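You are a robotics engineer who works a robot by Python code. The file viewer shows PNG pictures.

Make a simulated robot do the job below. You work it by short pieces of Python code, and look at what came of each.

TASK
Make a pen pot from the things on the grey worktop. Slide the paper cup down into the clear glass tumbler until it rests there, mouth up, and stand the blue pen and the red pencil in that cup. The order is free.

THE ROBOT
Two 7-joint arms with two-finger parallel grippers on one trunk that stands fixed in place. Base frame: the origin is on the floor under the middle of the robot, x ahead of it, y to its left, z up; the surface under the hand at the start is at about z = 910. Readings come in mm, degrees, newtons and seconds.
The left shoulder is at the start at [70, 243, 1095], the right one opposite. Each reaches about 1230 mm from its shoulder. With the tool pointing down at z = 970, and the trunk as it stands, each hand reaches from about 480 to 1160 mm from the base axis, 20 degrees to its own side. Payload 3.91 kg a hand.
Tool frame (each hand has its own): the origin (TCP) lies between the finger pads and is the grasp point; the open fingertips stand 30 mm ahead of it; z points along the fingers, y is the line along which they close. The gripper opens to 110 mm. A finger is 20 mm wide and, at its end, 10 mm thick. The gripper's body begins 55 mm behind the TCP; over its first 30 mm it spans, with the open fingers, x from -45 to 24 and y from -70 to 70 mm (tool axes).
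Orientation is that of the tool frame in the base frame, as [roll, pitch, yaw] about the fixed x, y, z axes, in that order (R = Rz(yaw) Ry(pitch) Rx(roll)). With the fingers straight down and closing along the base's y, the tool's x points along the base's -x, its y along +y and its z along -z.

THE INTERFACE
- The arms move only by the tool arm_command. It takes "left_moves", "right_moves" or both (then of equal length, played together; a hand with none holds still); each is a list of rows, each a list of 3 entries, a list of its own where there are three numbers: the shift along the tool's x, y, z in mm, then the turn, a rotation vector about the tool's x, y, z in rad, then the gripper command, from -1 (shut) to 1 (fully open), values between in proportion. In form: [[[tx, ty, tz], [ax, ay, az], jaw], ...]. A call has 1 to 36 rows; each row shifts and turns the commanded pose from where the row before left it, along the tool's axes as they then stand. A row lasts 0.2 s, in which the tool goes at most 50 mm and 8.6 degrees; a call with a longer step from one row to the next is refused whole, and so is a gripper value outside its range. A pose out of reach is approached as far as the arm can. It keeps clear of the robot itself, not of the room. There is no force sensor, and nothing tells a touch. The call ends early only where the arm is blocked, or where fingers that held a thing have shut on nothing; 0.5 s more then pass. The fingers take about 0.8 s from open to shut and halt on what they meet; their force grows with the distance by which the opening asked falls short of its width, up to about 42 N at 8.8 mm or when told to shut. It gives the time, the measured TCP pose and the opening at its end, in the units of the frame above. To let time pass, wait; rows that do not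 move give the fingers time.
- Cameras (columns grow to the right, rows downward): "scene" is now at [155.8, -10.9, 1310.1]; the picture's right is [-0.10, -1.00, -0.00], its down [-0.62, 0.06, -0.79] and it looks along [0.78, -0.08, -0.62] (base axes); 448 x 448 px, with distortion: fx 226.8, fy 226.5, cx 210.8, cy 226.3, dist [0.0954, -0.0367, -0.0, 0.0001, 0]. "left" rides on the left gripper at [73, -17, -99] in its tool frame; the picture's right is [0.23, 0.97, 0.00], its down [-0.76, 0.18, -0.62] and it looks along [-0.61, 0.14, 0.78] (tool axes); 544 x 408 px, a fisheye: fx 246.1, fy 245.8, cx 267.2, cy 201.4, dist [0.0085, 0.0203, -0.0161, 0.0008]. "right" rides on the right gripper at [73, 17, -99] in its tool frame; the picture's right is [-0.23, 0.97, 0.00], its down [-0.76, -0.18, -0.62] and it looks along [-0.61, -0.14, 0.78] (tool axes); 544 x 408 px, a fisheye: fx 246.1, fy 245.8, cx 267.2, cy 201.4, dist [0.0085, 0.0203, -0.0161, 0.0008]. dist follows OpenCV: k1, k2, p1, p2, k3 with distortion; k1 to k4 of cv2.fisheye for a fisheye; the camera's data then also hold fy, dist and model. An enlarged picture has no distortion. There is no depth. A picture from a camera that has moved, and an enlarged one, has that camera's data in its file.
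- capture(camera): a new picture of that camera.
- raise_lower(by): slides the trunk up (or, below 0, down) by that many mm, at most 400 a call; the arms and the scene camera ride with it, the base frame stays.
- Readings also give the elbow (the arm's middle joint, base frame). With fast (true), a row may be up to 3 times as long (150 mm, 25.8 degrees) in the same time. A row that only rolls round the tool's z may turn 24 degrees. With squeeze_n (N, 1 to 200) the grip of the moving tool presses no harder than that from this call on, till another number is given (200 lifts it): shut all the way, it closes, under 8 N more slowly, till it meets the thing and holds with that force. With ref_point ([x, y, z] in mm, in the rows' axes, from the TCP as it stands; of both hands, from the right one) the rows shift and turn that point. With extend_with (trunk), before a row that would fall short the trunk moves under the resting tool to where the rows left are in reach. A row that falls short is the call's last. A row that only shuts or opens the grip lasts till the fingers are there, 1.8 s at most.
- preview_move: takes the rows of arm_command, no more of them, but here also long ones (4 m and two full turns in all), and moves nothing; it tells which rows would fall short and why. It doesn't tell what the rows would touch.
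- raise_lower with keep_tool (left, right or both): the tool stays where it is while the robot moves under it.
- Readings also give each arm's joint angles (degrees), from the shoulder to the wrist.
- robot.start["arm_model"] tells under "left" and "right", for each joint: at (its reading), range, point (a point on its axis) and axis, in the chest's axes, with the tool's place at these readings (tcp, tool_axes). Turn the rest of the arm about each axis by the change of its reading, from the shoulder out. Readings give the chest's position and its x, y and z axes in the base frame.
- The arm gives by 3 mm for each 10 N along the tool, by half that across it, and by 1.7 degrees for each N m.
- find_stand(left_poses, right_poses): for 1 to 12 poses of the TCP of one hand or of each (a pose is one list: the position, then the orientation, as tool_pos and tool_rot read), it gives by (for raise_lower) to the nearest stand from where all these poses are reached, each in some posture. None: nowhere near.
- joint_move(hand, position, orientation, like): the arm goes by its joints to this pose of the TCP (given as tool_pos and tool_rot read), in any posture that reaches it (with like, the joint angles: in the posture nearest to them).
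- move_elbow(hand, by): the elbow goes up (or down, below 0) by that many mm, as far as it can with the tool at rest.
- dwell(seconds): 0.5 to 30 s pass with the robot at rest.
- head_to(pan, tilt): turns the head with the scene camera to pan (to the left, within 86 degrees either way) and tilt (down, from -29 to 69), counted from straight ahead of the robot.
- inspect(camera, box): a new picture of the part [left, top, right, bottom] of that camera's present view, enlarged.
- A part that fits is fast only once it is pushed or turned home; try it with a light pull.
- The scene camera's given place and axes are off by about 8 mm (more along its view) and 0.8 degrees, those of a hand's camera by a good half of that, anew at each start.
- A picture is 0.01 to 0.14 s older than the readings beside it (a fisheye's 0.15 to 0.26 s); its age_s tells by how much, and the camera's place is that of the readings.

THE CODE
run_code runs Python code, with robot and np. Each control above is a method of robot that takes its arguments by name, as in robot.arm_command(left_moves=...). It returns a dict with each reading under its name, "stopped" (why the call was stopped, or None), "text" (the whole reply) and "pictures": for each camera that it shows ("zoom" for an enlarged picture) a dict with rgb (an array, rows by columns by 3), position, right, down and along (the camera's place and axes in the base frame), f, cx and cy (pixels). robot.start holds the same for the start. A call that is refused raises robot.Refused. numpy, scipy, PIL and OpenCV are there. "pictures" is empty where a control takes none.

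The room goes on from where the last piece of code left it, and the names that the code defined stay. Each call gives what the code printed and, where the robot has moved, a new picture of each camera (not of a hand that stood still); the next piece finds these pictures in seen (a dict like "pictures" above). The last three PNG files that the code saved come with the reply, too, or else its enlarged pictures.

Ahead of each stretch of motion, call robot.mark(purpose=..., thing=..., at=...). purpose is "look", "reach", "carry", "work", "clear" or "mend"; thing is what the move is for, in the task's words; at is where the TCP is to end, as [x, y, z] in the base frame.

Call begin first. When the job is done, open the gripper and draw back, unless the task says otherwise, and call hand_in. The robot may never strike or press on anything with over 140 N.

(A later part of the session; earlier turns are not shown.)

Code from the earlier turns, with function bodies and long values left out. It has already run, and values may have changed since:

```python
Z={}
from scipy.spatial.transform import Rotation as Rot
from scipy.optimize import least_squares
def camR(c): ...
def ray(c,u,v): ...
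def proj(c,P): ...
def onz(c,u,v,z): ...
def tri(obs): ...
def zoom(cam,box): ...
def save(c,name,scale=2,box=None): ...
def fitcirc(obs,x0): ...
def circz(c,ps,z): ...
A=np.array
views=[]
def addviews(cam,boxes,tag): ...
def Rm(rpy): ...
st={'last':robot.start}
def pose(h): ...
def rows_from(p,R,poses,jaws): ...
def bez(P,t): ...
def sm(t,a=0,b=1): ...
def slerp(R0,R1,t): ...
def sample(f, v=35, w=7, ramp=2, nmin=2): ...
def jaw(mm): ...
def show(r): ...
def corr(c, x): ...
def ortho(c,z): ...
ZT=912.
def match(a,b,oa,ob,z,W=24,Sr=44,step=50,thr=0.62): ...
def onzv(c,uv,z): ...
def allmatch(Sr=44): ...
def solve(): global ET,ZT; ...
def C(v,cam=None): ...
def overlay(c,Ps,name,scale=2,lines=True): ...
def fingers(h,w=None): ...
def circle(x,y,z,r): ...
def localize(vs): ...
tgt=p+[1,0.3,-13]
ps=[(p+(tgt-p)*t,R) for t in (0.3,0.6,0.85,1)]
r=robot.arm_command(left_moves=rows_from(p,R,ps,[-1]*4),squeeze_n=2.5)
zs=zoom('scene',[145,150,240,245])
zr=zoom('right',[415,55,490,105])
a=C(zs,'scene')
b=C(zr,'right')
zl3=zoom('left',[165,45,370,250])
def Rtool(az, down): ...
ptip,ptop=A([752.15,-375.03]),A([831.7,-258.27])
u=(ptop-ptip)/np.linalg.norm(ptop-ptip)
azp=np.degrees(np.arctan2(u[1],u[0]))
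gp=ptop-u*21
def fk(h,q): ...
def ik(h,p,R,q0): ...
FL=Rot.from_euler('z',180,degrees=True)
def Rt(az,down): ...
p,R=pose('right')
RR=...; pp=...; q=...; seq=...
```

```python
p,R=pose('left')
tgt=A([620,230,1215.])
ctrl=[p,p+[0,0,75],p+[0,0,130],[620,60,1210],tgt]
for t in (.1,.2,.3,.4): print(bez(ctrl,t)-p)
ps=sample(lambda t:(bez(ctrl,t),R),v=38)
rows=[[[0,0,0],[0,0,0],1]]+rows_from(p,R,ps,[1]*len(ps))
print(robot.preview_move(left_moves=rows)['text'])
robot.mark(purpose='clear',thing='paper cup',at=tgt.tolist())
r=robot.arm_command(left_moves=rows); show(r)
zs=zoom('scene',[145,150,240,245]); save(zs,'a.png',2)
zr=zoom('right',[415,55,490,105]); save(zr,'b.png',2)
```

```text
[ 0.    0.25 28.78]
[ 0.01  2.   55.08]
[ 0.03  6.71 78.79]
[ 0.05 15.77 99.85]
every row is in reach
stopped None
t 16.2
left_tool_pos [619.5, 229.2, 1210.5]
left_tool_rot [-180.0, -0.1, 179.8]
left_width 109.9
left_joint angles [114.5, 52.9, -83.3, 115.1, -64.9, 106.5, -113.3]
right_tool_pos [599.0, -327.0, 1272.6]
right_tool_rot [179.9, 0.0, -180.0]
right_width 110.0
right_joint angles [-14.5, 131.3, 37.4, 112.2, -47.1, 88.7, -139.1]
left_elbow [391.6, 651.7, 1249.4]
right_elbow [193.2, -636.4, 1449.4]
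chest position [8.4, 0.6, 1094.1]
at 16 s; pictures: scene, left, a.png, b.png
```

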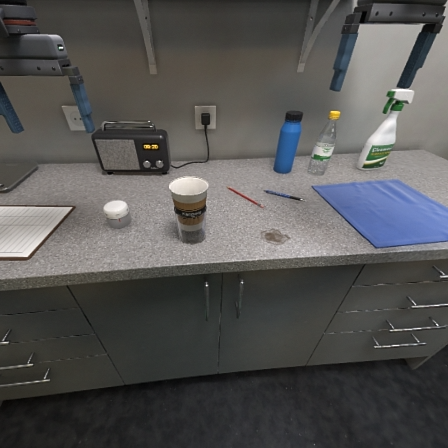

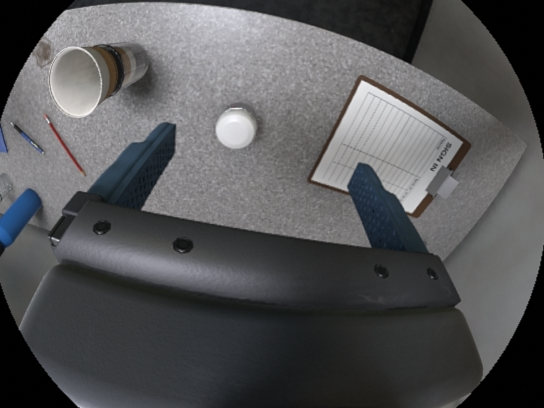

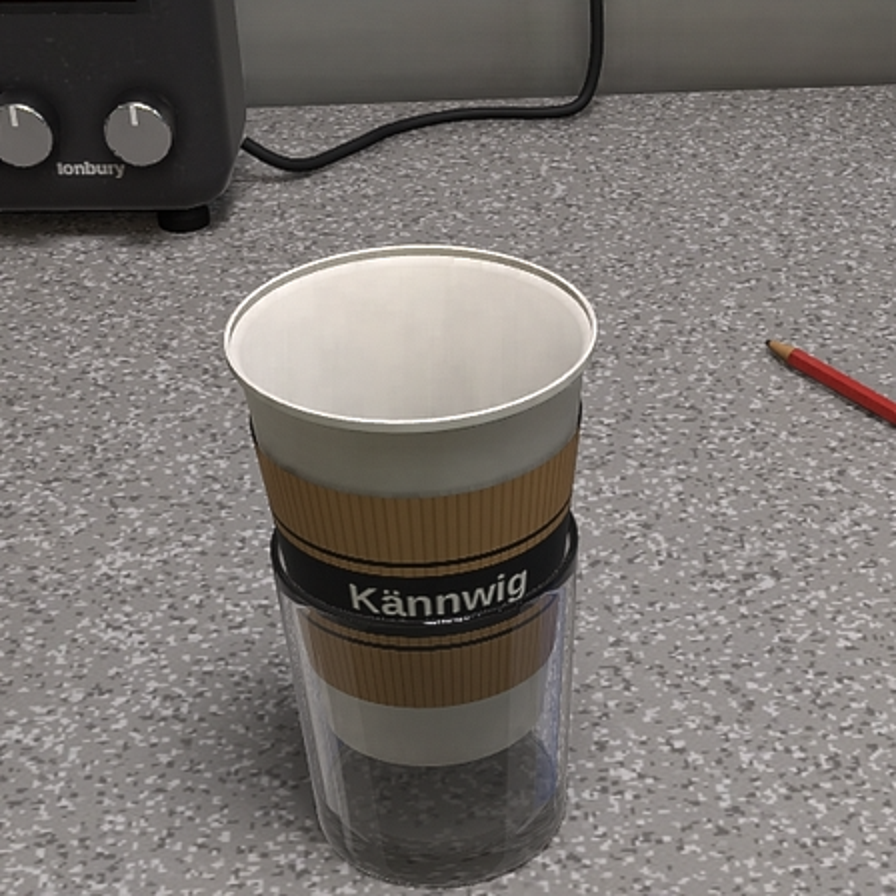

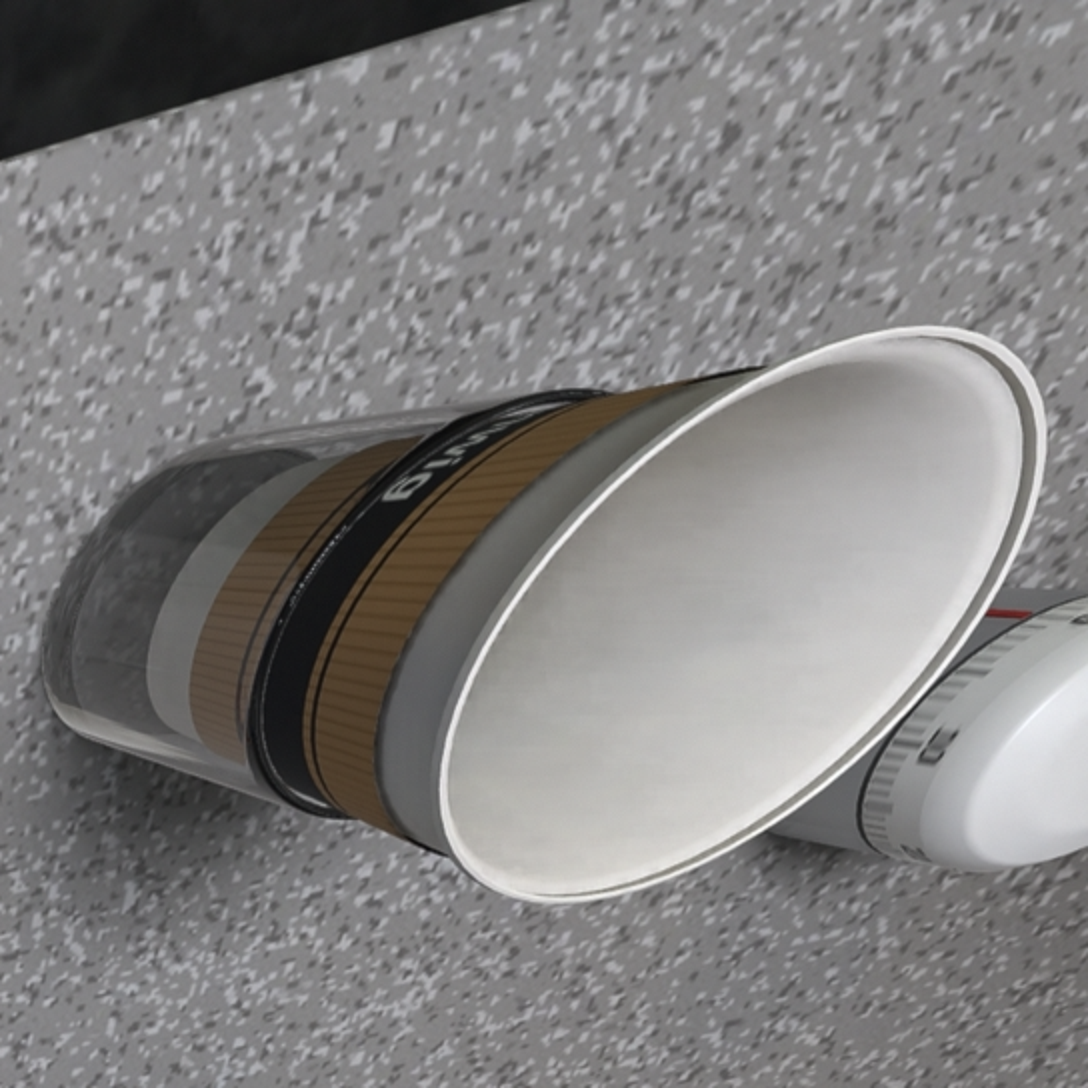

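```python
o=[(C(zs,'scene'),A([(223,343),(598,327),(412,244),(410,425),(280,272),(540,268),(280,401),(545,394)])/2),(C(zr,'right'),A([(439,800),(1048,420),(935,326),(560,904),(640,474),(870,745)])/2)]
print(fitcirc(o,[620,-4,1060,45]))
p,R=pose('right')
tgt=A([*gp,975.])+[1,0,0]; R1=Rt(azp,90)
ctrl=[p,[790,-283,1130],tgt]
ps=sample(lambda t:(bez(ctrl,t),slerp(R,R1,min(1,t/0.9))),v=42,w=8.3)
n=len(ps); js=[jaw(110+(32-110)*sm((i+1)/n,0.1,0.8)) for i in range(n)]
rows=rows_from(p,R,ps,js)
tx=robot.preview_move(right_moves=rows)['text']; print(n,tx)
if 'every row' in tx:
    robot.mark(purpose='reach',thing='blue pen',at=[float(gp[0]),float(gp[1]),942])
    r=robot.arm_command(right_moves=rows); show(r)
```

```text
(array([ 618.98,   -4.55, 1063.83,   44.66]), np.float64(0.9145268828583061))
18 every row is in reach
stopped None
t 20.9
left_tool_pos [619.9, 229.2, 1210.0]
left_tool_rot [-180.0, -0.1, 179.8]
left_width 109.9
left_joint angles [114.6, 53.0, -83.2, 115.3, -64.8, 106.6, -113.2]
right_tool_pos [820.9, -275.8, 974.8]
right_tool_rot [-180.0, 0.4, 55.9]
right_width 31.7
right_joint angles [-50.5, 143.0, 40.3, 97.1, -60.1, 66.2, -15.7]
left_elbow [389.4, 651.0, 1246.8]
right_elbow [430.2, -547.8, 1359.2]
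chest position [10.4, -0.2, 1093.6]
at 21 s; pictures: scene, right
```

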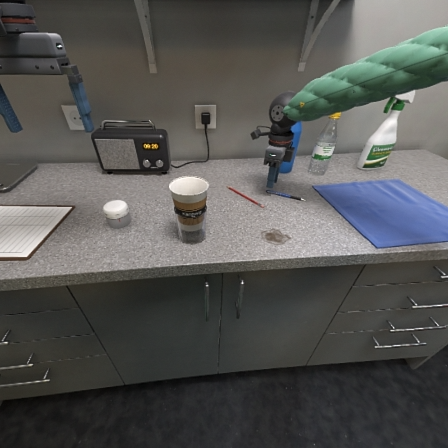

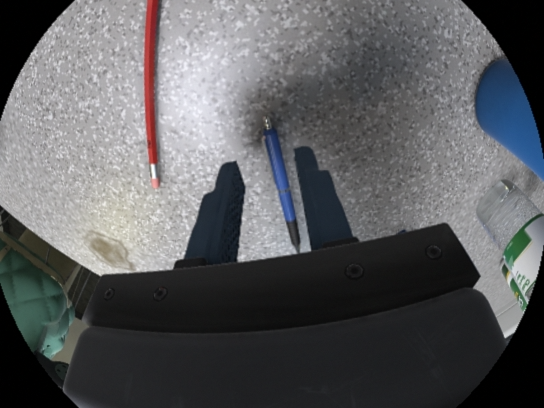

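```python
addviews('right',[[160,30,320,190],[290,40,450,200]],'r1'); localize(views[-2:])
addviews('scene',[[215,165,315,265]],'s1'); localize(views[-1:])
zs=zoom('scene',[250,160,295,205]); zs.update(cam='scene',tag='s1')
zr=zoom('right',[200,100,350,250]); zr.update(cam='right',tag='r1')
overlay(C(zs),fingers('right'),'a.png'); overlay(C(zr),fingers('right'),'b.png'); save(zs,'c.png')
```

```text
r1 n 88 med 0.025 dpos [-10.2   -2.07  -0.37] drot [-0.02 -0.02  0.07]
s1 n 602 med 0.026 dpos [ 0.22 -0.08 -0.11] drot [-0.  0.  0.]
at 21 s; pictures: a.png, b.png, c.png
```

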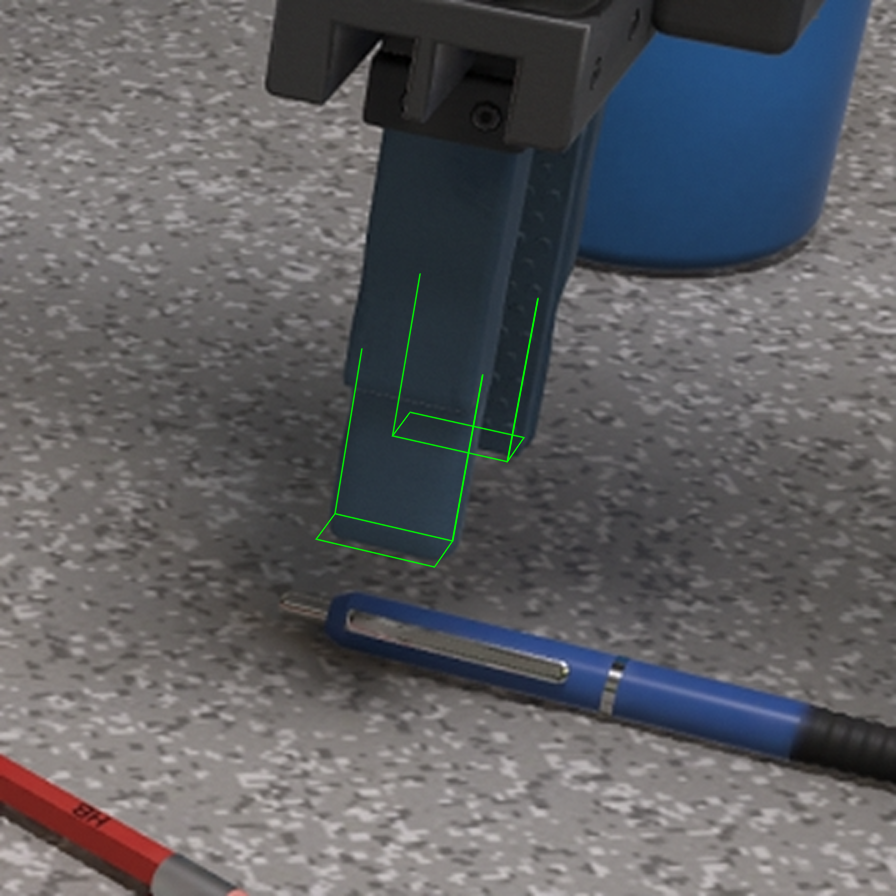

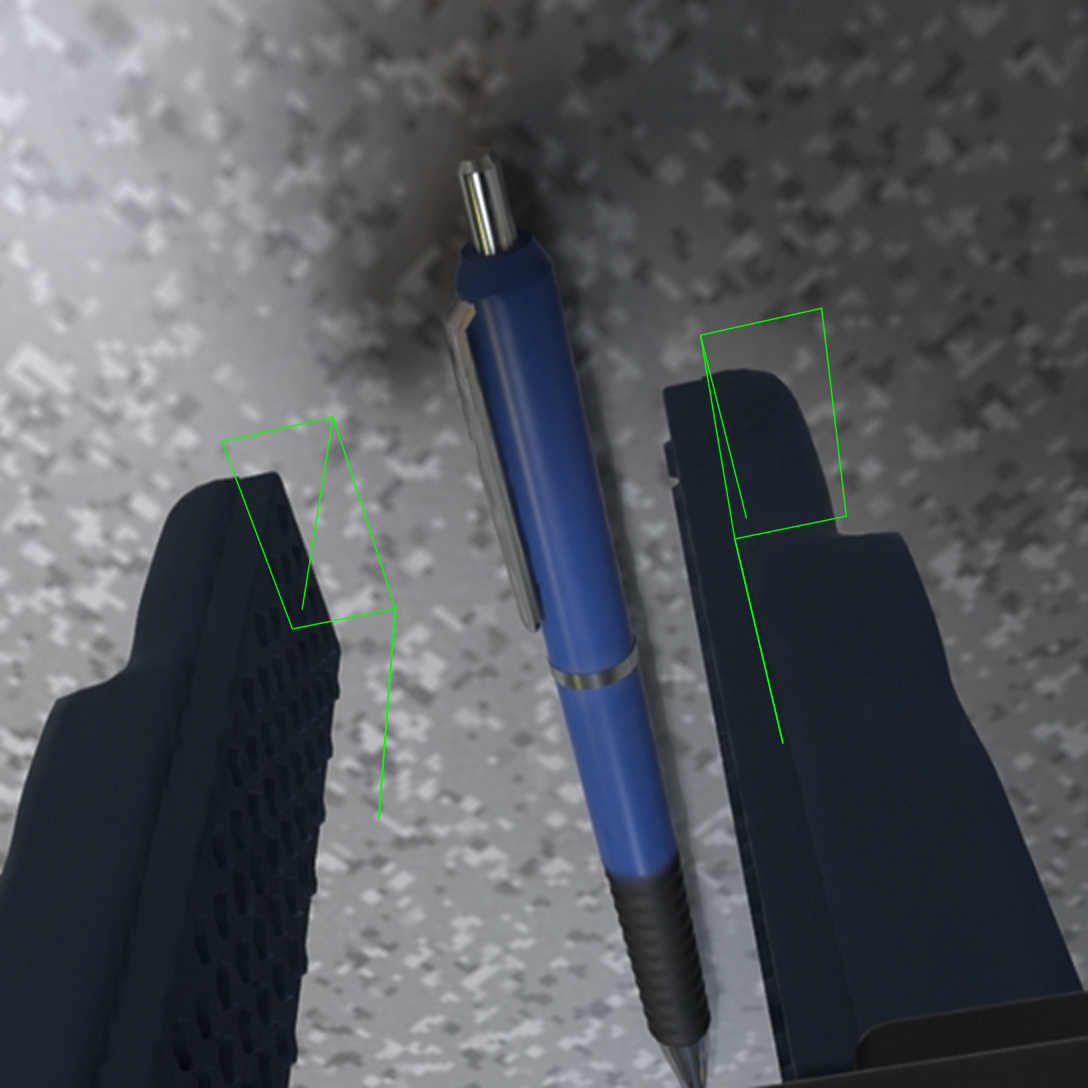

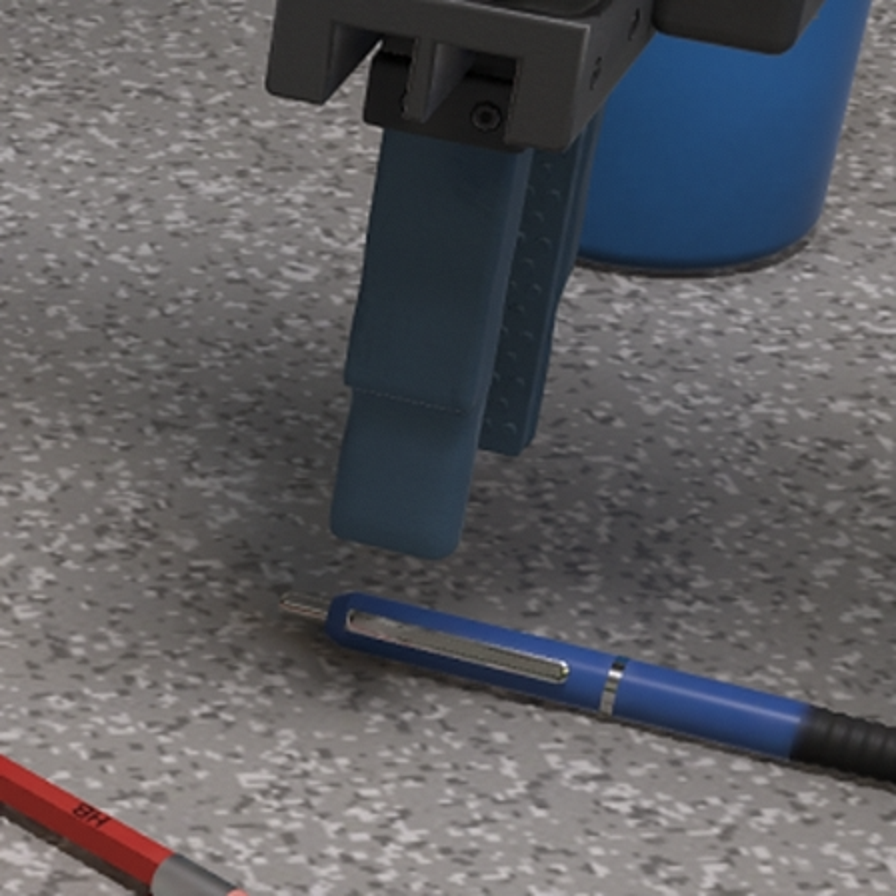

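```python
def fit_tool(obs,h='right'):
    p,R=pose(h); w=st['last'][h+'_width']/2
    def res(x):
        r=[]
        for c,u,v,sx,sy in obs:
            P=p+x[:3]+R.apply([sx*10,sy*(w+x[3]),30]); o,d=ray(c,u,v); r+=list(np.cross(P-o,d))
        return A(r+[(x[3]-0.9)*0.5])
    o=least_squares(res,np.zeros(4)); return o.x,np.abs(o.fun).max()
a,b=C(zs),C(zr)
x,e=fit_tool([(b,664/2,388/2,1,1),(b,277/2,472/2,1,-1),(b,338/2,645/2,-1,-1),(a,460/2,535/2,-1,-1),(a,521/2,457/2,-1,1)]); print(x,e)
p,R=pose('right'); ptrue=p+x[:3]; print('true tcp',ptrue,'tip height',ptrue[2]-30-ZT)
TCP_in_cam=camR(b).T@(ptrue-b['position']); print(TCP_in_cam)
print('pen top',tri([(a,281/2,602/2),(b,478/2,165/2)]),'ring',tri([(a,613/2,686/2),(b,594/2,660/2)]))
print(onz(b,478/2,165/2,918),onz(b,594/2,660/2,918),onz(b,680/2,1025/2,918))
```

```text
[-4.95  0.65  3.25  0.85] 1.0565945247728692
true tcp [ 815.95 -275.15  978.05] tip height 35.02147959823628
[  0.99  -0.36 118.91]
pen top (array([ 830.9 , -259.23,  918.07]), [np.float64(0.5), np.float64(0.5)]) ring (array([ 797.96, -307.16,  918.14]), [np.float64(0.5), np.float64(0.5)])
[ 830.75 -259.75  918.  ] [ 797.72 -307.86  918.  ] [ 761.65 -360.5   918.  ]
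at 21 s; pictures: none, as the robot has not moved
```

```python
p,R=pose('right')
d=A([3.0,-1.5,-34.0])
ps=[(p+d*[sm(t,0,.7),sm(t,0,.7),t],R) for t in (0.25,0.6,0.87,1)]
r=robot.arm_command(right_moves=rows_from(p,R,ps,[jaw(32)]*4)); show(r)
def truetcp(tag,boxes=[[130,20,290,180],[290,30,450,190]]):
    addviews('right',boxes,tag); localize(views[-len(boxes):]); b=C(views[-1])
    P=b['position']+camR(b)@TCP_in_cam; print('true tcp',P,'minus read',P-pose('right')[0],'tip height',round(P[2]-30-ZT,2)); return P
pt=truetcp('r2')
zs=zoom('scene',[250,165,295,210]); save(zs,'a.png')
zr=zoom('right',[200,100,350,250]); save(zr,'b.png',1.5)
```

```text
stopped None
t 22.0
left_tool_pos [619.8, 229.2, 1210.0]
left_tool_rot [-180.0, -0.1, 179.8]
left_width 109.9
left_joint angles [114.7, 53.0, -83.2, 115.3, -64.8, 106.6, -113.2]
right_tool_pos [822.2, -275.5, 941.3]
right_tool_rot [-179.9, 0.5, 55.7]
right_width 31.7
right_joint angles [-53.0, 143.1, 40.0, 97.2, -61.9, 64.1, -15.0]
left_elbow [389.4, 651.0, 1246.8]
right_elbow [443.4, -548.9, 1339.1]
chest position [10.5, -0.2, 1093.4]
r2 n 47 med 0.041 dpos [-9.82 -2.93  2.66] drot [ 0.03 -0.17  0.08]
true tcp [ 816.11 -276.6   946.51] minus read [-6.09 -1.1   5.21] tip height 3.48
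at 22 s; pictures: scene, right, a.png, b.png
```

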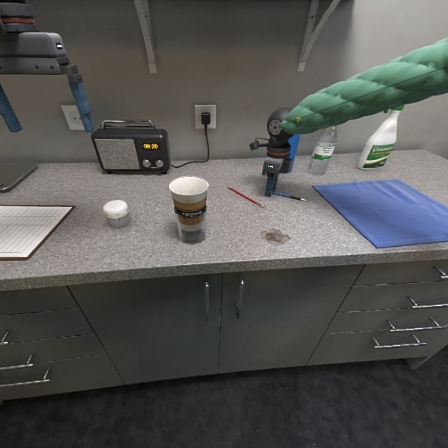

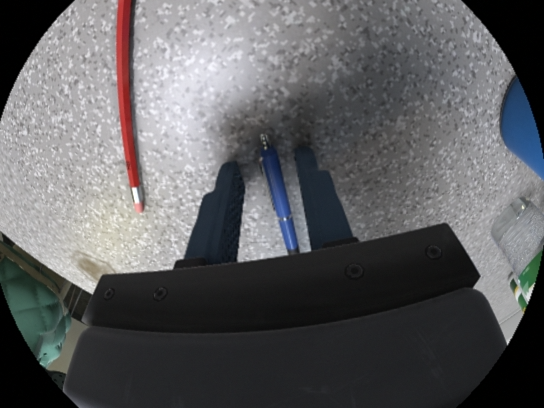

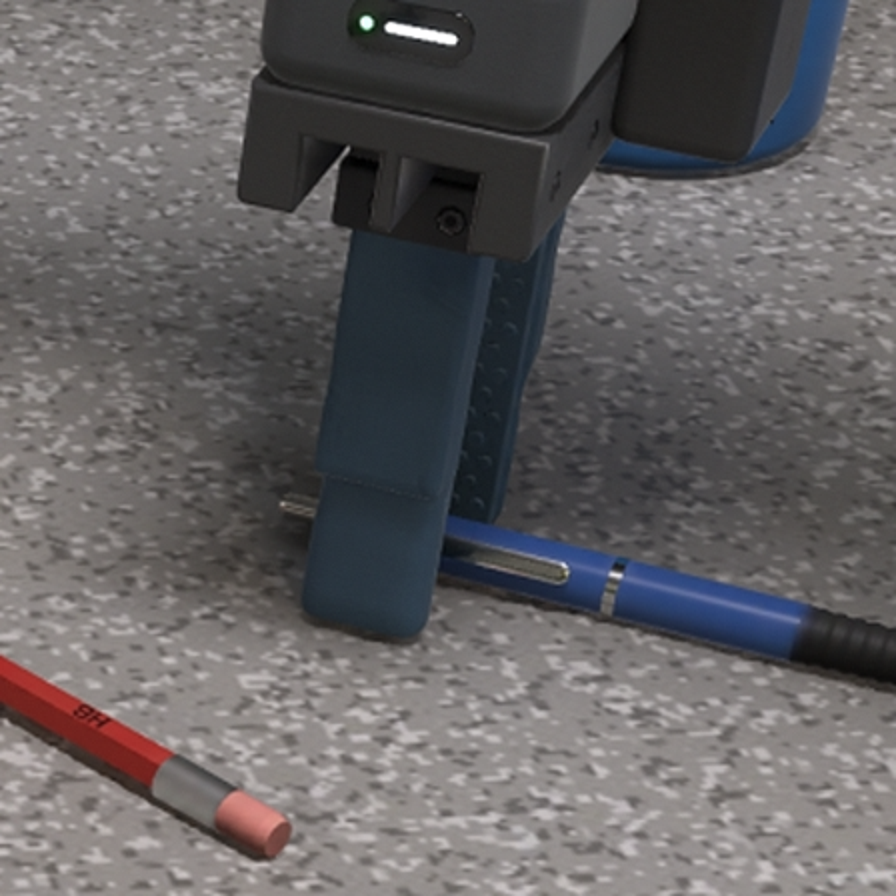

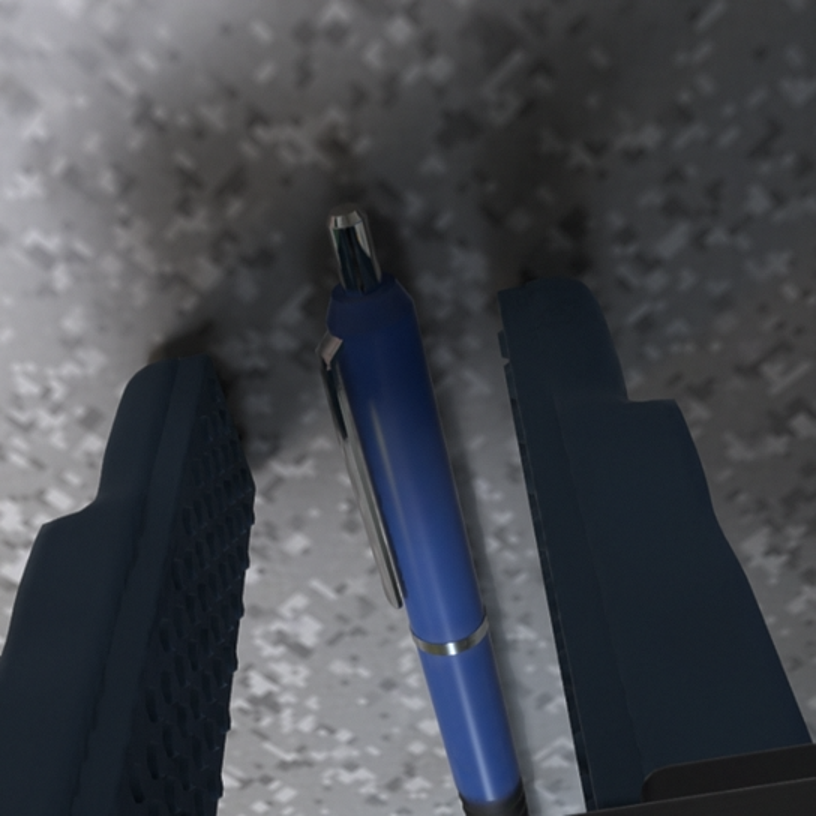

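```python
p,R=pose('right')
rows=rows_from(p,R,[(p+[2,0,-2.8],R)],[jaw(24)])+[[[0,0,0],[0,0,0],-1]]
r=robot.arm_command(right_moves=rows,squeeze_n=20); show(r)
pt=truetcp('r3')
zs=zoom('scene',[255,160,315,220]); save(zs,'a.png')
zr=zoom('right',[200,100,350,250]); save(zr,'b.png',1.5)
```

```text
stopped None
t 23.8
left_tool_pos [619.8, 229.5, 1209.9]
left_tool_rot [-180.0, -0.1, 179.8]
left_width 109.9
left_joint angles [114.6, 53.0, -83.2, 115.2, -64.8, 106.6, -113.2]
right_tool_pos [825.3, -277.9, 940.0]
right_tool_rot [-180.0, 0.2, 55.9]
right_width 11.1
right_joint angles [-53.2, 143.1, 40.0, 96.9, -61.9, 63.8, -15.4]
left_elbow [389.4, 651.0, 1246.8]
right_elbow [445.7, -547.5, 1339.8]
chest position [10.0, 0.1, 1093.4]
r3 n 49 med 0.034 dpos [-11.1   -2.04   0.9 ] drot [-0.13 -0.4   0.05]
true tcp [ 818.72 -276.67  944.16] minus read [-6.58  1.23  4.16] tip height 1.13
at 24 s; pictures: scene, right, a.png, b.png
```

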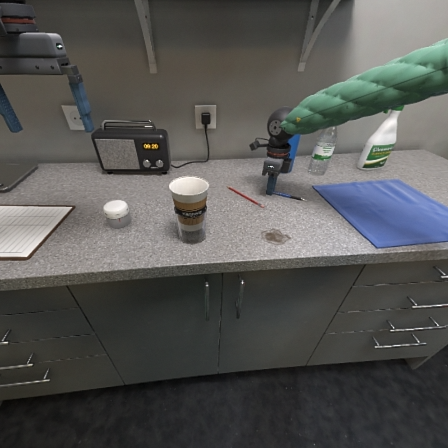

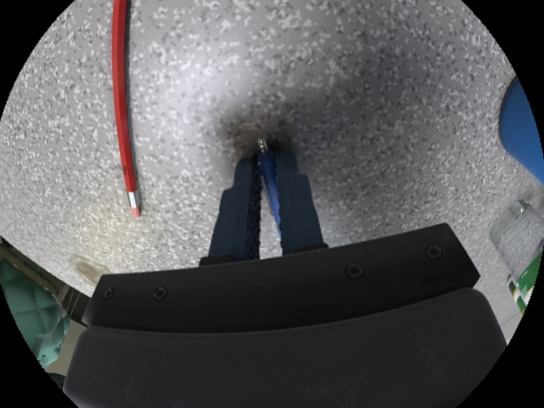

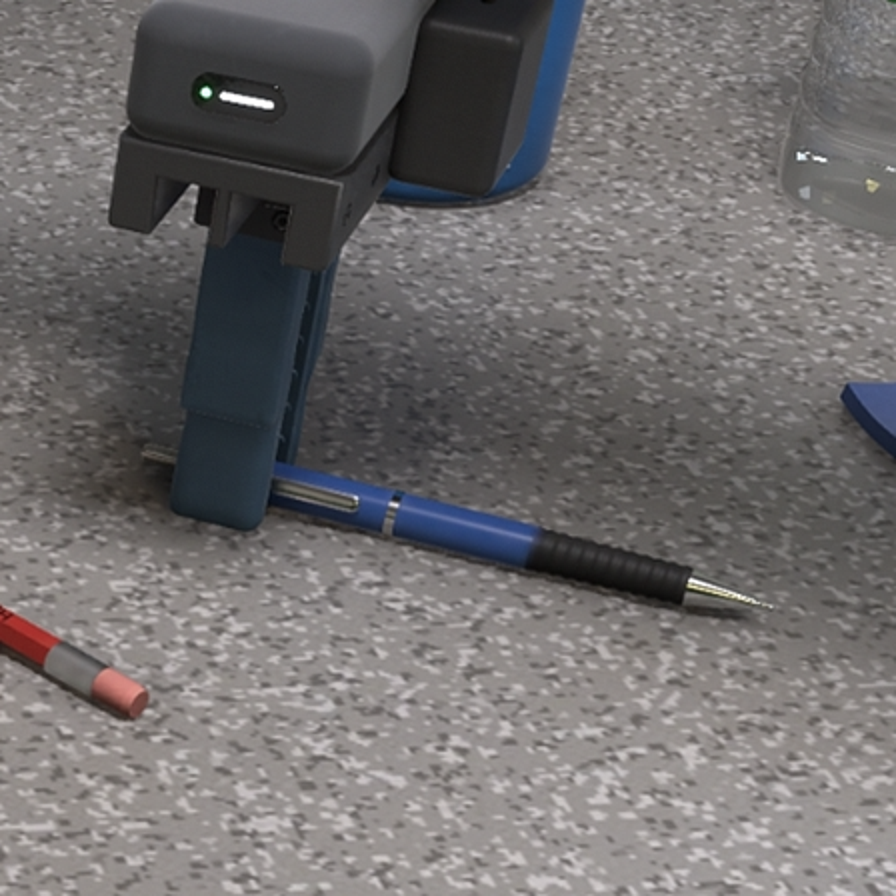

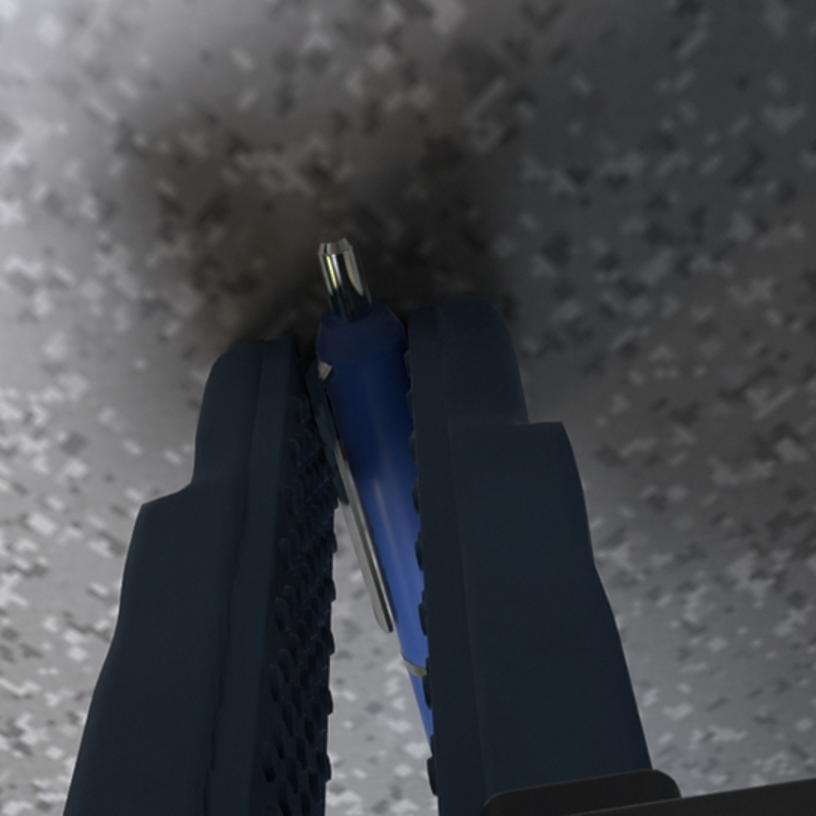

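```python
CUP=A([619,-4.4]); RIM=1063.8; FLOOR=958.5
p,R=pose('right'); R1=Rt(56,20); tipT=A([-120,0,26.]); h=A([np.cos(np.radians(56)),np.sin(np.radians(56)),0])
tgt=A([*CUP,1088])+4*h-R1.apply(tipT)+[4,0,-2]
ctrl=[p,p+[0,0,130],[770,-190,1215],tgt+[25,-40,25],tgt]
f=lambda t:(bez(ctrl,t),slerp(R,R1,sm(t,0.05,0.9)))
ps=sample(f,v=38,w=7)
for q,S in ps:
    tp=q+S.apply(tipT); print(q.round(),tp.round(),round(np.linalg.norm(tp[:2]-CUP)))
rows=rows_from(p,R,ps,[-1]*len(ps))
ext=rows_from(tgt,R1,[(tgt-23*h+[0,0,-128],R1)],[-1])
tx=robot.preview_move(right_moves=rows+ext)['text']; print(len(rows),tx)
if 'every row' in tx:
    robot.mark(purpose='carry',thing='blue pen',at=(tgt-23*h+[0,0,-128]).tolist())
    r=robot.arm_command(right_moves=rows); show(r)
    zs=zoom('scene',[125,85,255,215]); zl=zoom('left',[0,40,130,170])
    p,R=pose('right'); L=[p+R.apply([[21,0,26],[-120,0,26]]),circle(*CUP,RIM,45)]
    overlay(C(zs,'scene'),L,'a.png'); overlay(C(zl,'left'),L,'b.png')
```

```text
[ 825. -278.  953.] [ 758. -377.  927.] 398
[ 824. -275.  977.] [ 756. -375.  952.] 395
[ 819. -268. 1014.] [ 752. -366.  983.] 385
[ 811. -255. 1048.] [ 746. -352. 1009.] 370
[ 801. -239. 1081.] [ 738. -332. 1030.] 348
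[ 788. -220. 1109.] [ 729. -307. 1045.] 322
[ 775. -201. 1133.] [ 721. -281. 1057.] 294
[ 762. -180. 1153.] [ 713. -252. 1066.] 265
[ 747. -158. 1170.] [ 705. -221. 1073.] 233
[ 732. -135. 1185.] [ 696. -187. 1080.] 198
[ 715. -109. 1197.] [ 687. -151. 1085.] 161
[ 695.  -80. 1208.] [ 675. -110. 1091.] 120
[ 675.  -49. 1214.] [ 661.  -69. 1094.] 78
[ 654.  -18. 1216.] [ 645.  -32. 1094.] 38
[ 641.    3. 1212.] [ 632.  -11. 1090.] 14
[ 635.   13. 1208.] [ 625.   -1. 1086.] 7
16 every row is in reach
stopped None
t 28.1
left_tool_pos [619.8, 229.7, 1209.8]
left_tool_rot [-180.0, -0.1, 179.8]
left_width 109.9
left_joint angles [114.5, 52.9, -83.3, 115.1, -64.9, 106.5, -113.3]
right_tool_pos [633.7, 13.1, 1207.0]
right_tool_rot [179.3, -70.0, 56.7]
right_width 11.1
right_joint angles [-25.5, 146.6, 40.9, 130.9, -15.1, -11.7, -31.7]
left_elbow [391.9, 652.0, 1246.8]
right_elbow [292.7, -519.6, 1503.7]
chest position [7.9, 1.3, 1096.4]
at 28 s; pictures: scene, right, a.png, b.png
```

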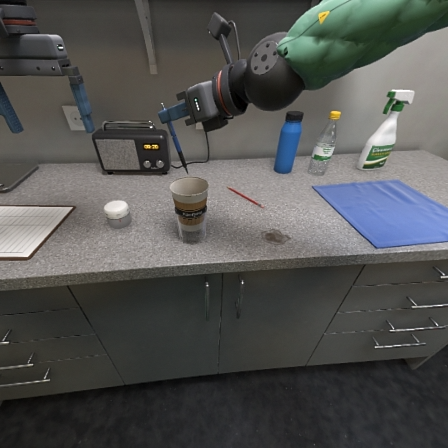

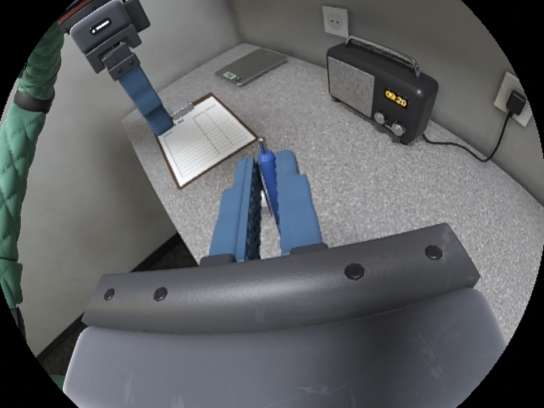

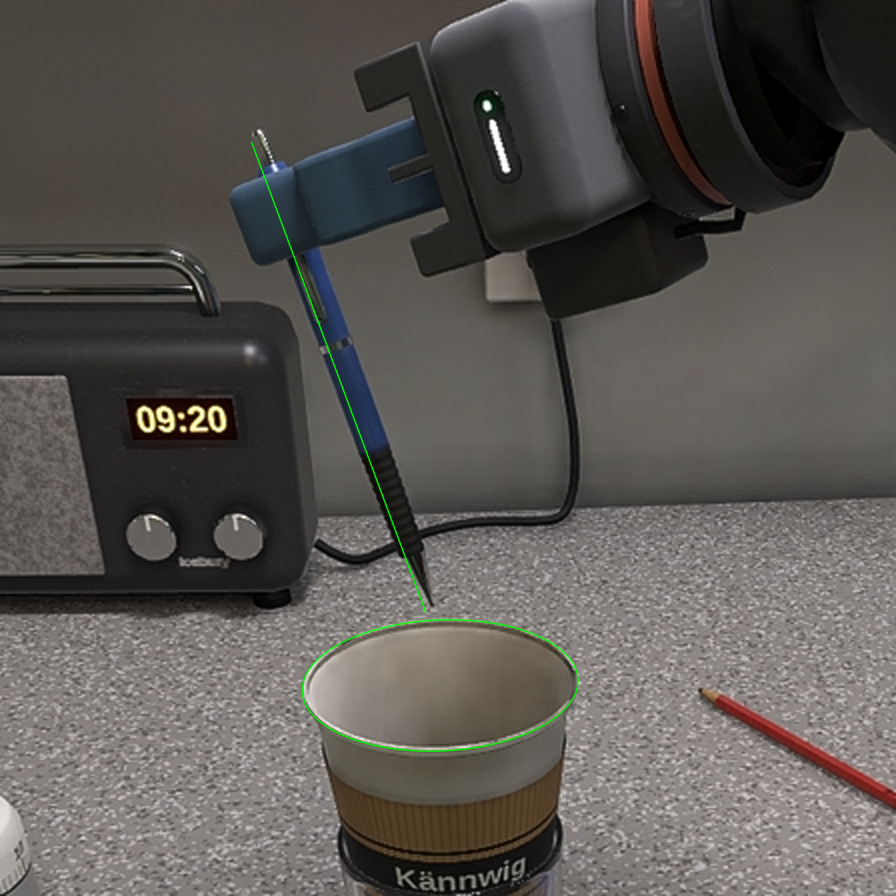

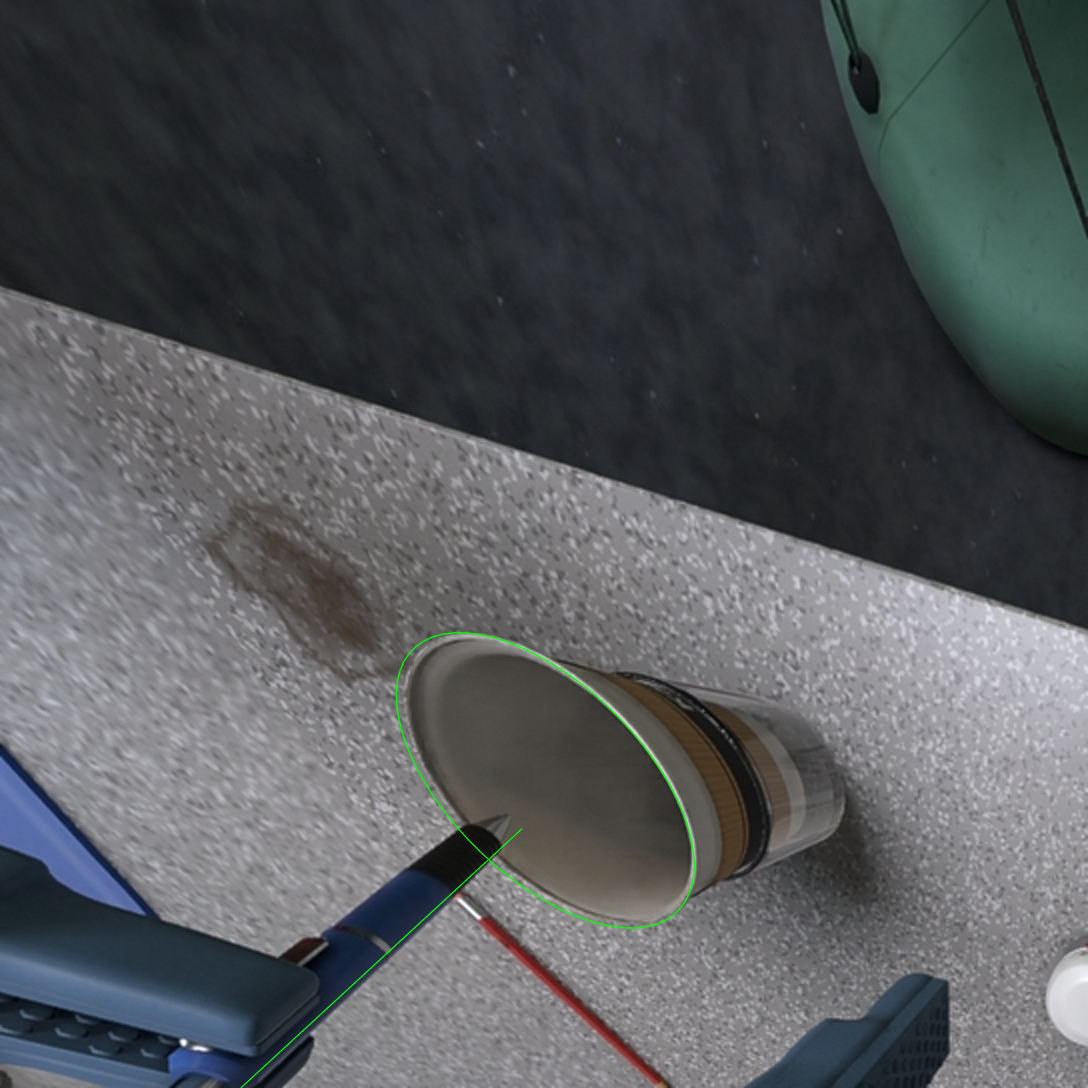

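```python
addviews('left',[[20,20,170,170],[120,10,260,150]],'l5'); localize(views[-2:])
addviews('scene',[[215,165,315,265],[110,180,210,280]],'s2'); localize(views[-2:])
zs.update(cam='scene',tag='s2'); zl.update(cam='left',tag='l5')
tp,e=tri([(C(zs),432/2,607/2),(C(zl),509/2,812/2)]); print(tp,e,p+R.apply(tipT))
```

```text
l5 n 575 med 0.095 dpos [0.43 0.63 2.37] drot [-0.04 -0.03  0.03]
s2 n 934 med 0.031 dpos [-0.11  0.4   0.  ] drot [-0.01 -0.01  0.  ]
[ 621.32   -2.64 1088.13] [np.float64(0.6), np.float64(0.6)] [ 624.84   -0.96 1085.35]
at 28 s; pictures: 095_zoom.png, 096_zoom.png, 097_zoom.png
```

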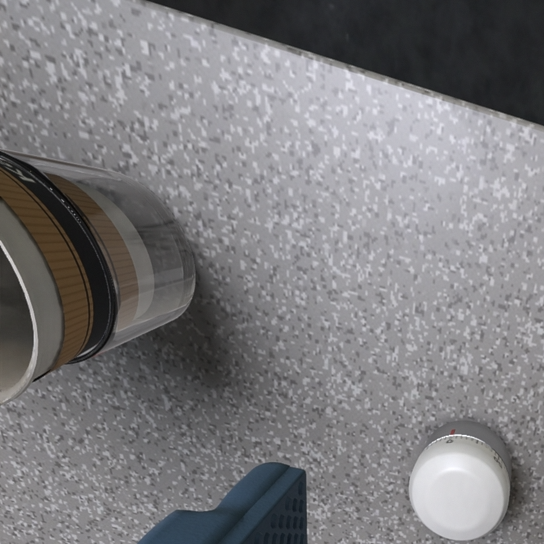

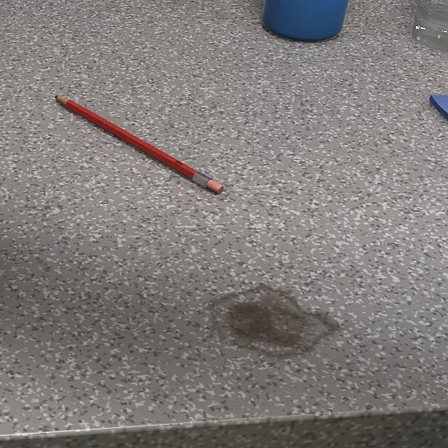

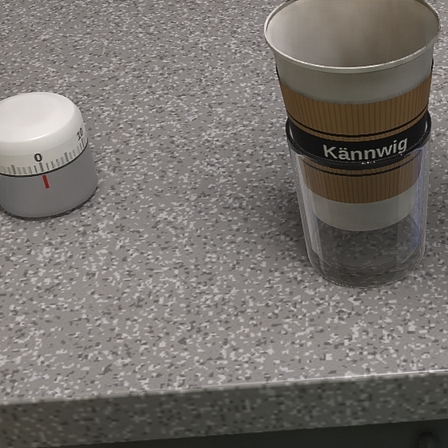

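```python
p,R=pose('right')
d=A([*CUP,960.5])-20*h-tp; print(d)
ps=sample(lambda t:(p+d*t,R),v=28,ramp=2)
r=robot.arm_command(right_moves=rows_from(p,R,ps,[-1]*len(ps))); show(r)
print('moved',pose('right')[0]-p)
zs=zoom('scene',[145,140,250,245]); zl=zoom('left',[35,50,130,140])
save(zs,'a.png'); save(zl,'b.png',1.7)
```

```text
[ -13.51  -18.34 -127.63]
stopped None
t 29.9
left_tool_pos [620.0, 229.7, 1209.9]
left_tool_rot [-180.0, -0.1, 179.8]
left_width 109.9
left_joint angles [114.6, 52.9, -83.2, 115.1, -64.8, 106.6, -113.3]
right_tool_pos [621.1, -4.3, 1077.7]
right_tool_rot [179.3, -70.0, 56.7]
right_width 11.1
right_joint angles [-40.5, 141.9, 42.2, 136.8, -11.6, -22.7, -49.6]
left_elbow [392.3, 650.5, 1247.2]
right_elbow [378.8, -557.0, 1411.7]
chest position [9.5, 0.9, 1093.9]
moved [ -12.6  -17.4 -129.3]
at 30 s; pictures: scene, right, a.png, b.png
```

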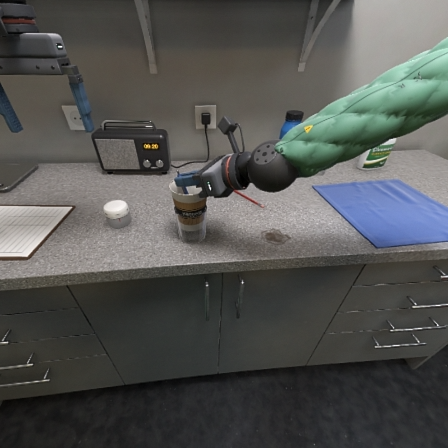

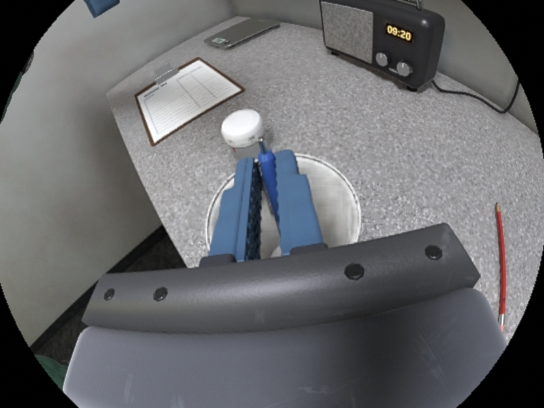

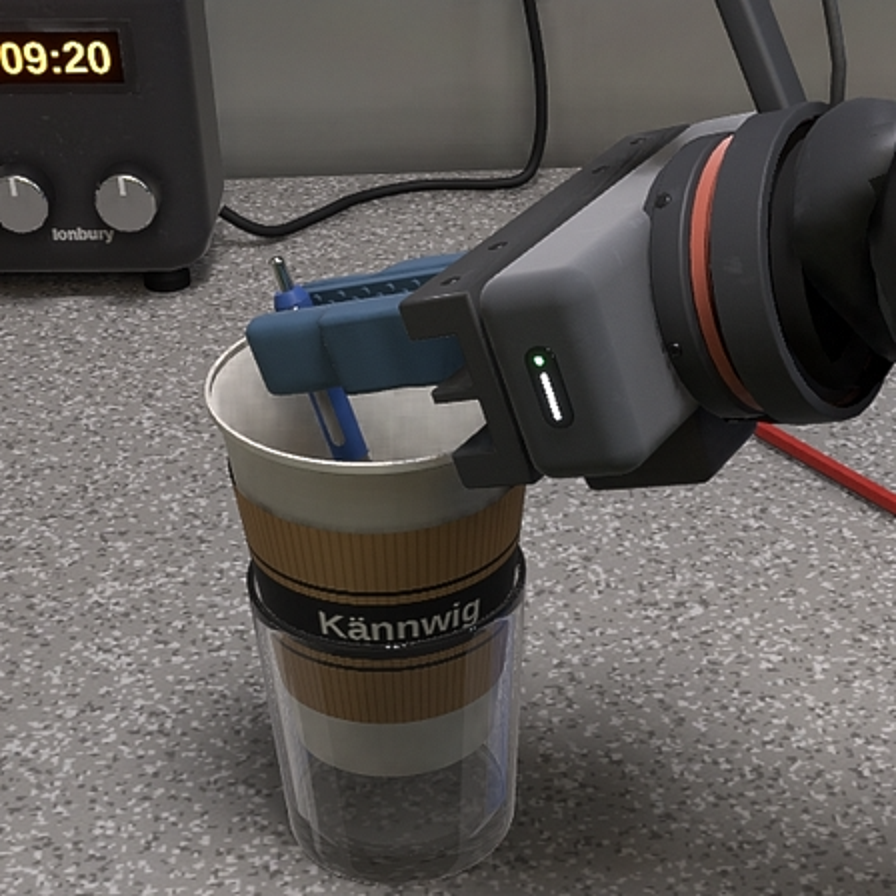

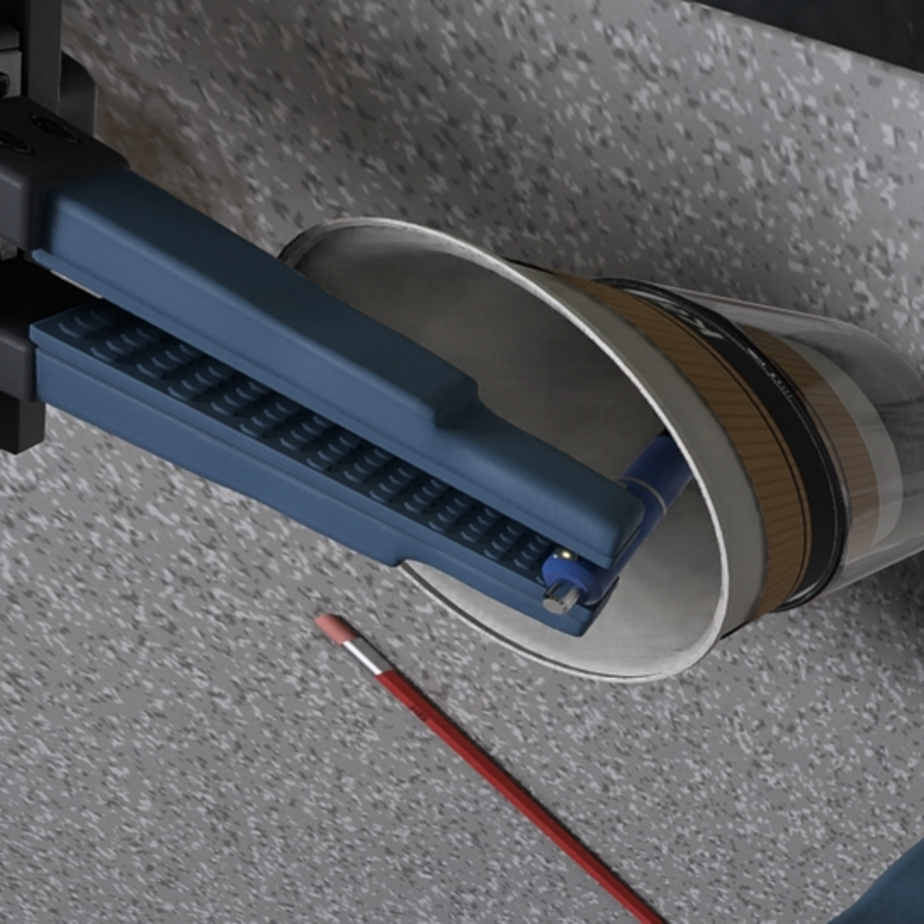

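```python
zs.update(cam='scene',tag='s2'); zl.update(cam='left',tag='l5')
top,e=tri([(C(zs),277/2,260/2),(C(zl),553/1.7,603/1.7)]); p,R=pose('right'); print(top,e,'tip',top+R.apply([-141,0,0]))
er,ct=A([729.64,-229.9]),A([875.65,-134.83]); u2=(ct-er)/np.linalg.norm(ct-er); az2=np.degrees(np.arctan2(u2[1],u2[0])); print(np.linalg.norm(ct-er),az2)
g2=er+u2*135; print(g2)
R2=Rt(az2,90); tgt=A([*g2,972.])+[6,0,0]
zt=R.apply([0,0,1])
ctrl=[p,p-zt*70+[0,0,70],[700,-170,1190],tgt+[0,0,120],tgt]
f=lambda t:(bez(ctrl,t),slerp(R,R2,sm(t,0.12,0.92)))
ps=sample(f,v=38,w=7.5)
for q,S in ps:
    ft=q+S.apply([-10,0,30]); print(q.round(),ft.round(),round(np.linalg.norm(ft[:2]-CUP)))
rows=rows_from(p,R,ps,[jaw(28)]*len(ps))
print(robot.preview_move(right_moves=rows)['text'])
```

```text
[ 635.56   19.54 1091.25] [np.float64(0.2), np.float64(0.2)] tip [609.09 -20.76 958.75]
174.23324883615066 33.06894748879819
[ 842.77 -156.24]
[ 618.  -11. 1088.] [ 632.   10. 1068.] 19
[ 615.  -26. 1107.] [ 629.   -5. 1087.] 10
[ 622.  -52. 1131.] [ 636.  -32. 1111.] 33
[ 641.  -79. 1145.] [ 654.  -61. 1122.] 66
[ 661.  -97. 1149.] [ 673.  -81. 1124.] 94
[ 681. -111. 1148.] [ 691.  -98. 1121.] 118
[ 701. -122. 1144.] [ 708. -112. 1115.] 140
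[ 721. -131. 1137.] [ 726. -124. 1107.] 160
[ 742. -139. 1127.] [ 744. -134. 1096.] 181
[ 763. -146. 1115.] [ 763. -144. 1083.] 200
[ 785. -151. 1097.] [ 782. -151. 1066.] 220
[ 809. -155. 1073.] [ 803. -158. 1042.] 240
[ 830. -156. 1043.] [ 822. -161. 1012.] 256
[ 844. -156. 1008.] [ 835. -162.  978.] 268
[ 848. -156.  984.] [ 840. -162.  954.] 271
[ 849. -156.  972.] [ 840. -162.  942.] 272
every row is in reach
at 30 s; pictures: scene
```

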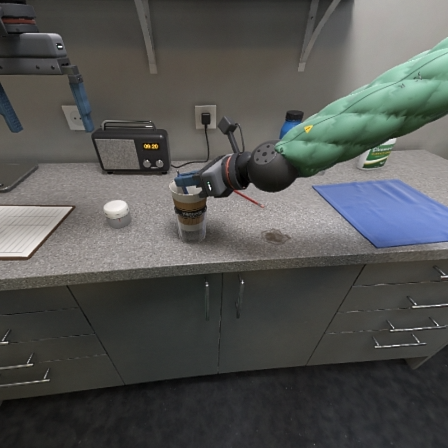

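```python
p,R=pose('right')
f1=lambda t:f(t*0.2)
ps=sample(f1,v=38,w=7.5,ramp=1)
robot.mark(purpose='clear',thing='blue pen',at=ps[-1][0].tolist())
r=robot.arm_command(right_moves=[[[0,0,0],[0,0,0],jaw(28)]]+rows_from(p,R,ps,[jaw(28)]*len(ps))); show(r)
save(zoom('scene',[145,140,250,245]),'a.png')
if not r['stopped']:
    p1,R1_=pose('right')
    ps=sample(lambda t:f(0.2+0.8*t),v=40,w=8,ramp=1)
    robot.mark(purpose='reach',thing='red pencil',at=[float(tgt[0]),float(tgt[1]),940])
    r=robot.arm_command(right_moves=rows_from(p1,R1_,ps,[jaw(28)]*len(ps))); show(r)
    pt=truetcp('r4')
    zr=zoom('right',[190,70,370,250]); zr.update(cam='right',tag='r4'); save(zr,'b.png',2)
    zs=zoom('scene',[210,155,270,215]); save(zs,'c.png')
```

```text
stopped None
t 31.8
left_tool_pos [620.2, 229.5, 1209.7]
left_tool_rot [-180.0, -0.1, 179.8]
left_width 109.9
left_joint angles [114.5, 52.9, -83.2, 115.0, -64.9, 106.6, -113.3]
right_tool_pos [621.9, -55.5, 1135.0]
right_tool_rot [-178.5, -68.1, 53.8]
right_width 28.2
right_joint angles [-29.7, 137.3, 37.0, 136.1, -8.5, -12.0, -48.5]
left_elbow [388.2, 651.9, 1247.2]
right_elbow [297.1, -592.3, 1438.9]
chest position [8.4, 0.8, 1094.4]
stopped None
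t 35.0
left_tool_pos [619.0, 230.8, 1209.7]
left_tool_rot [-180.0, -0.1, 179.8]
left_width 109.9
left_joint angles [114.6, 53.0, -83.1, 115.3, -64.7, 106.6, -113.1]
right_tool_pos [849.4, -157.7, 972.8]
right_tool_rot [179.9, -0.4, 33.4]
right_width 28.2
right_joint angles [-65.6, 146.0, 62.5, 92.3, -70.6, 76.0, 17.9]
left_elbow [391.3, 653.0, 1245.8]
right_elbow [501.8, -516.3, 1273.0]
chest position [10.7, 1.4, 1093.9]
r4 n 71 med 0.021 dpos [-10.02  -0.8    0.67] drot [-0.04 -0.08 -0.08]
true tcp [ 842.9  -158.35  975.79] minus read [-6.5  -0.65  2.99] tip height 32.76
at 35 s; pictures: scene, right, a.png, b.png, c.png
```

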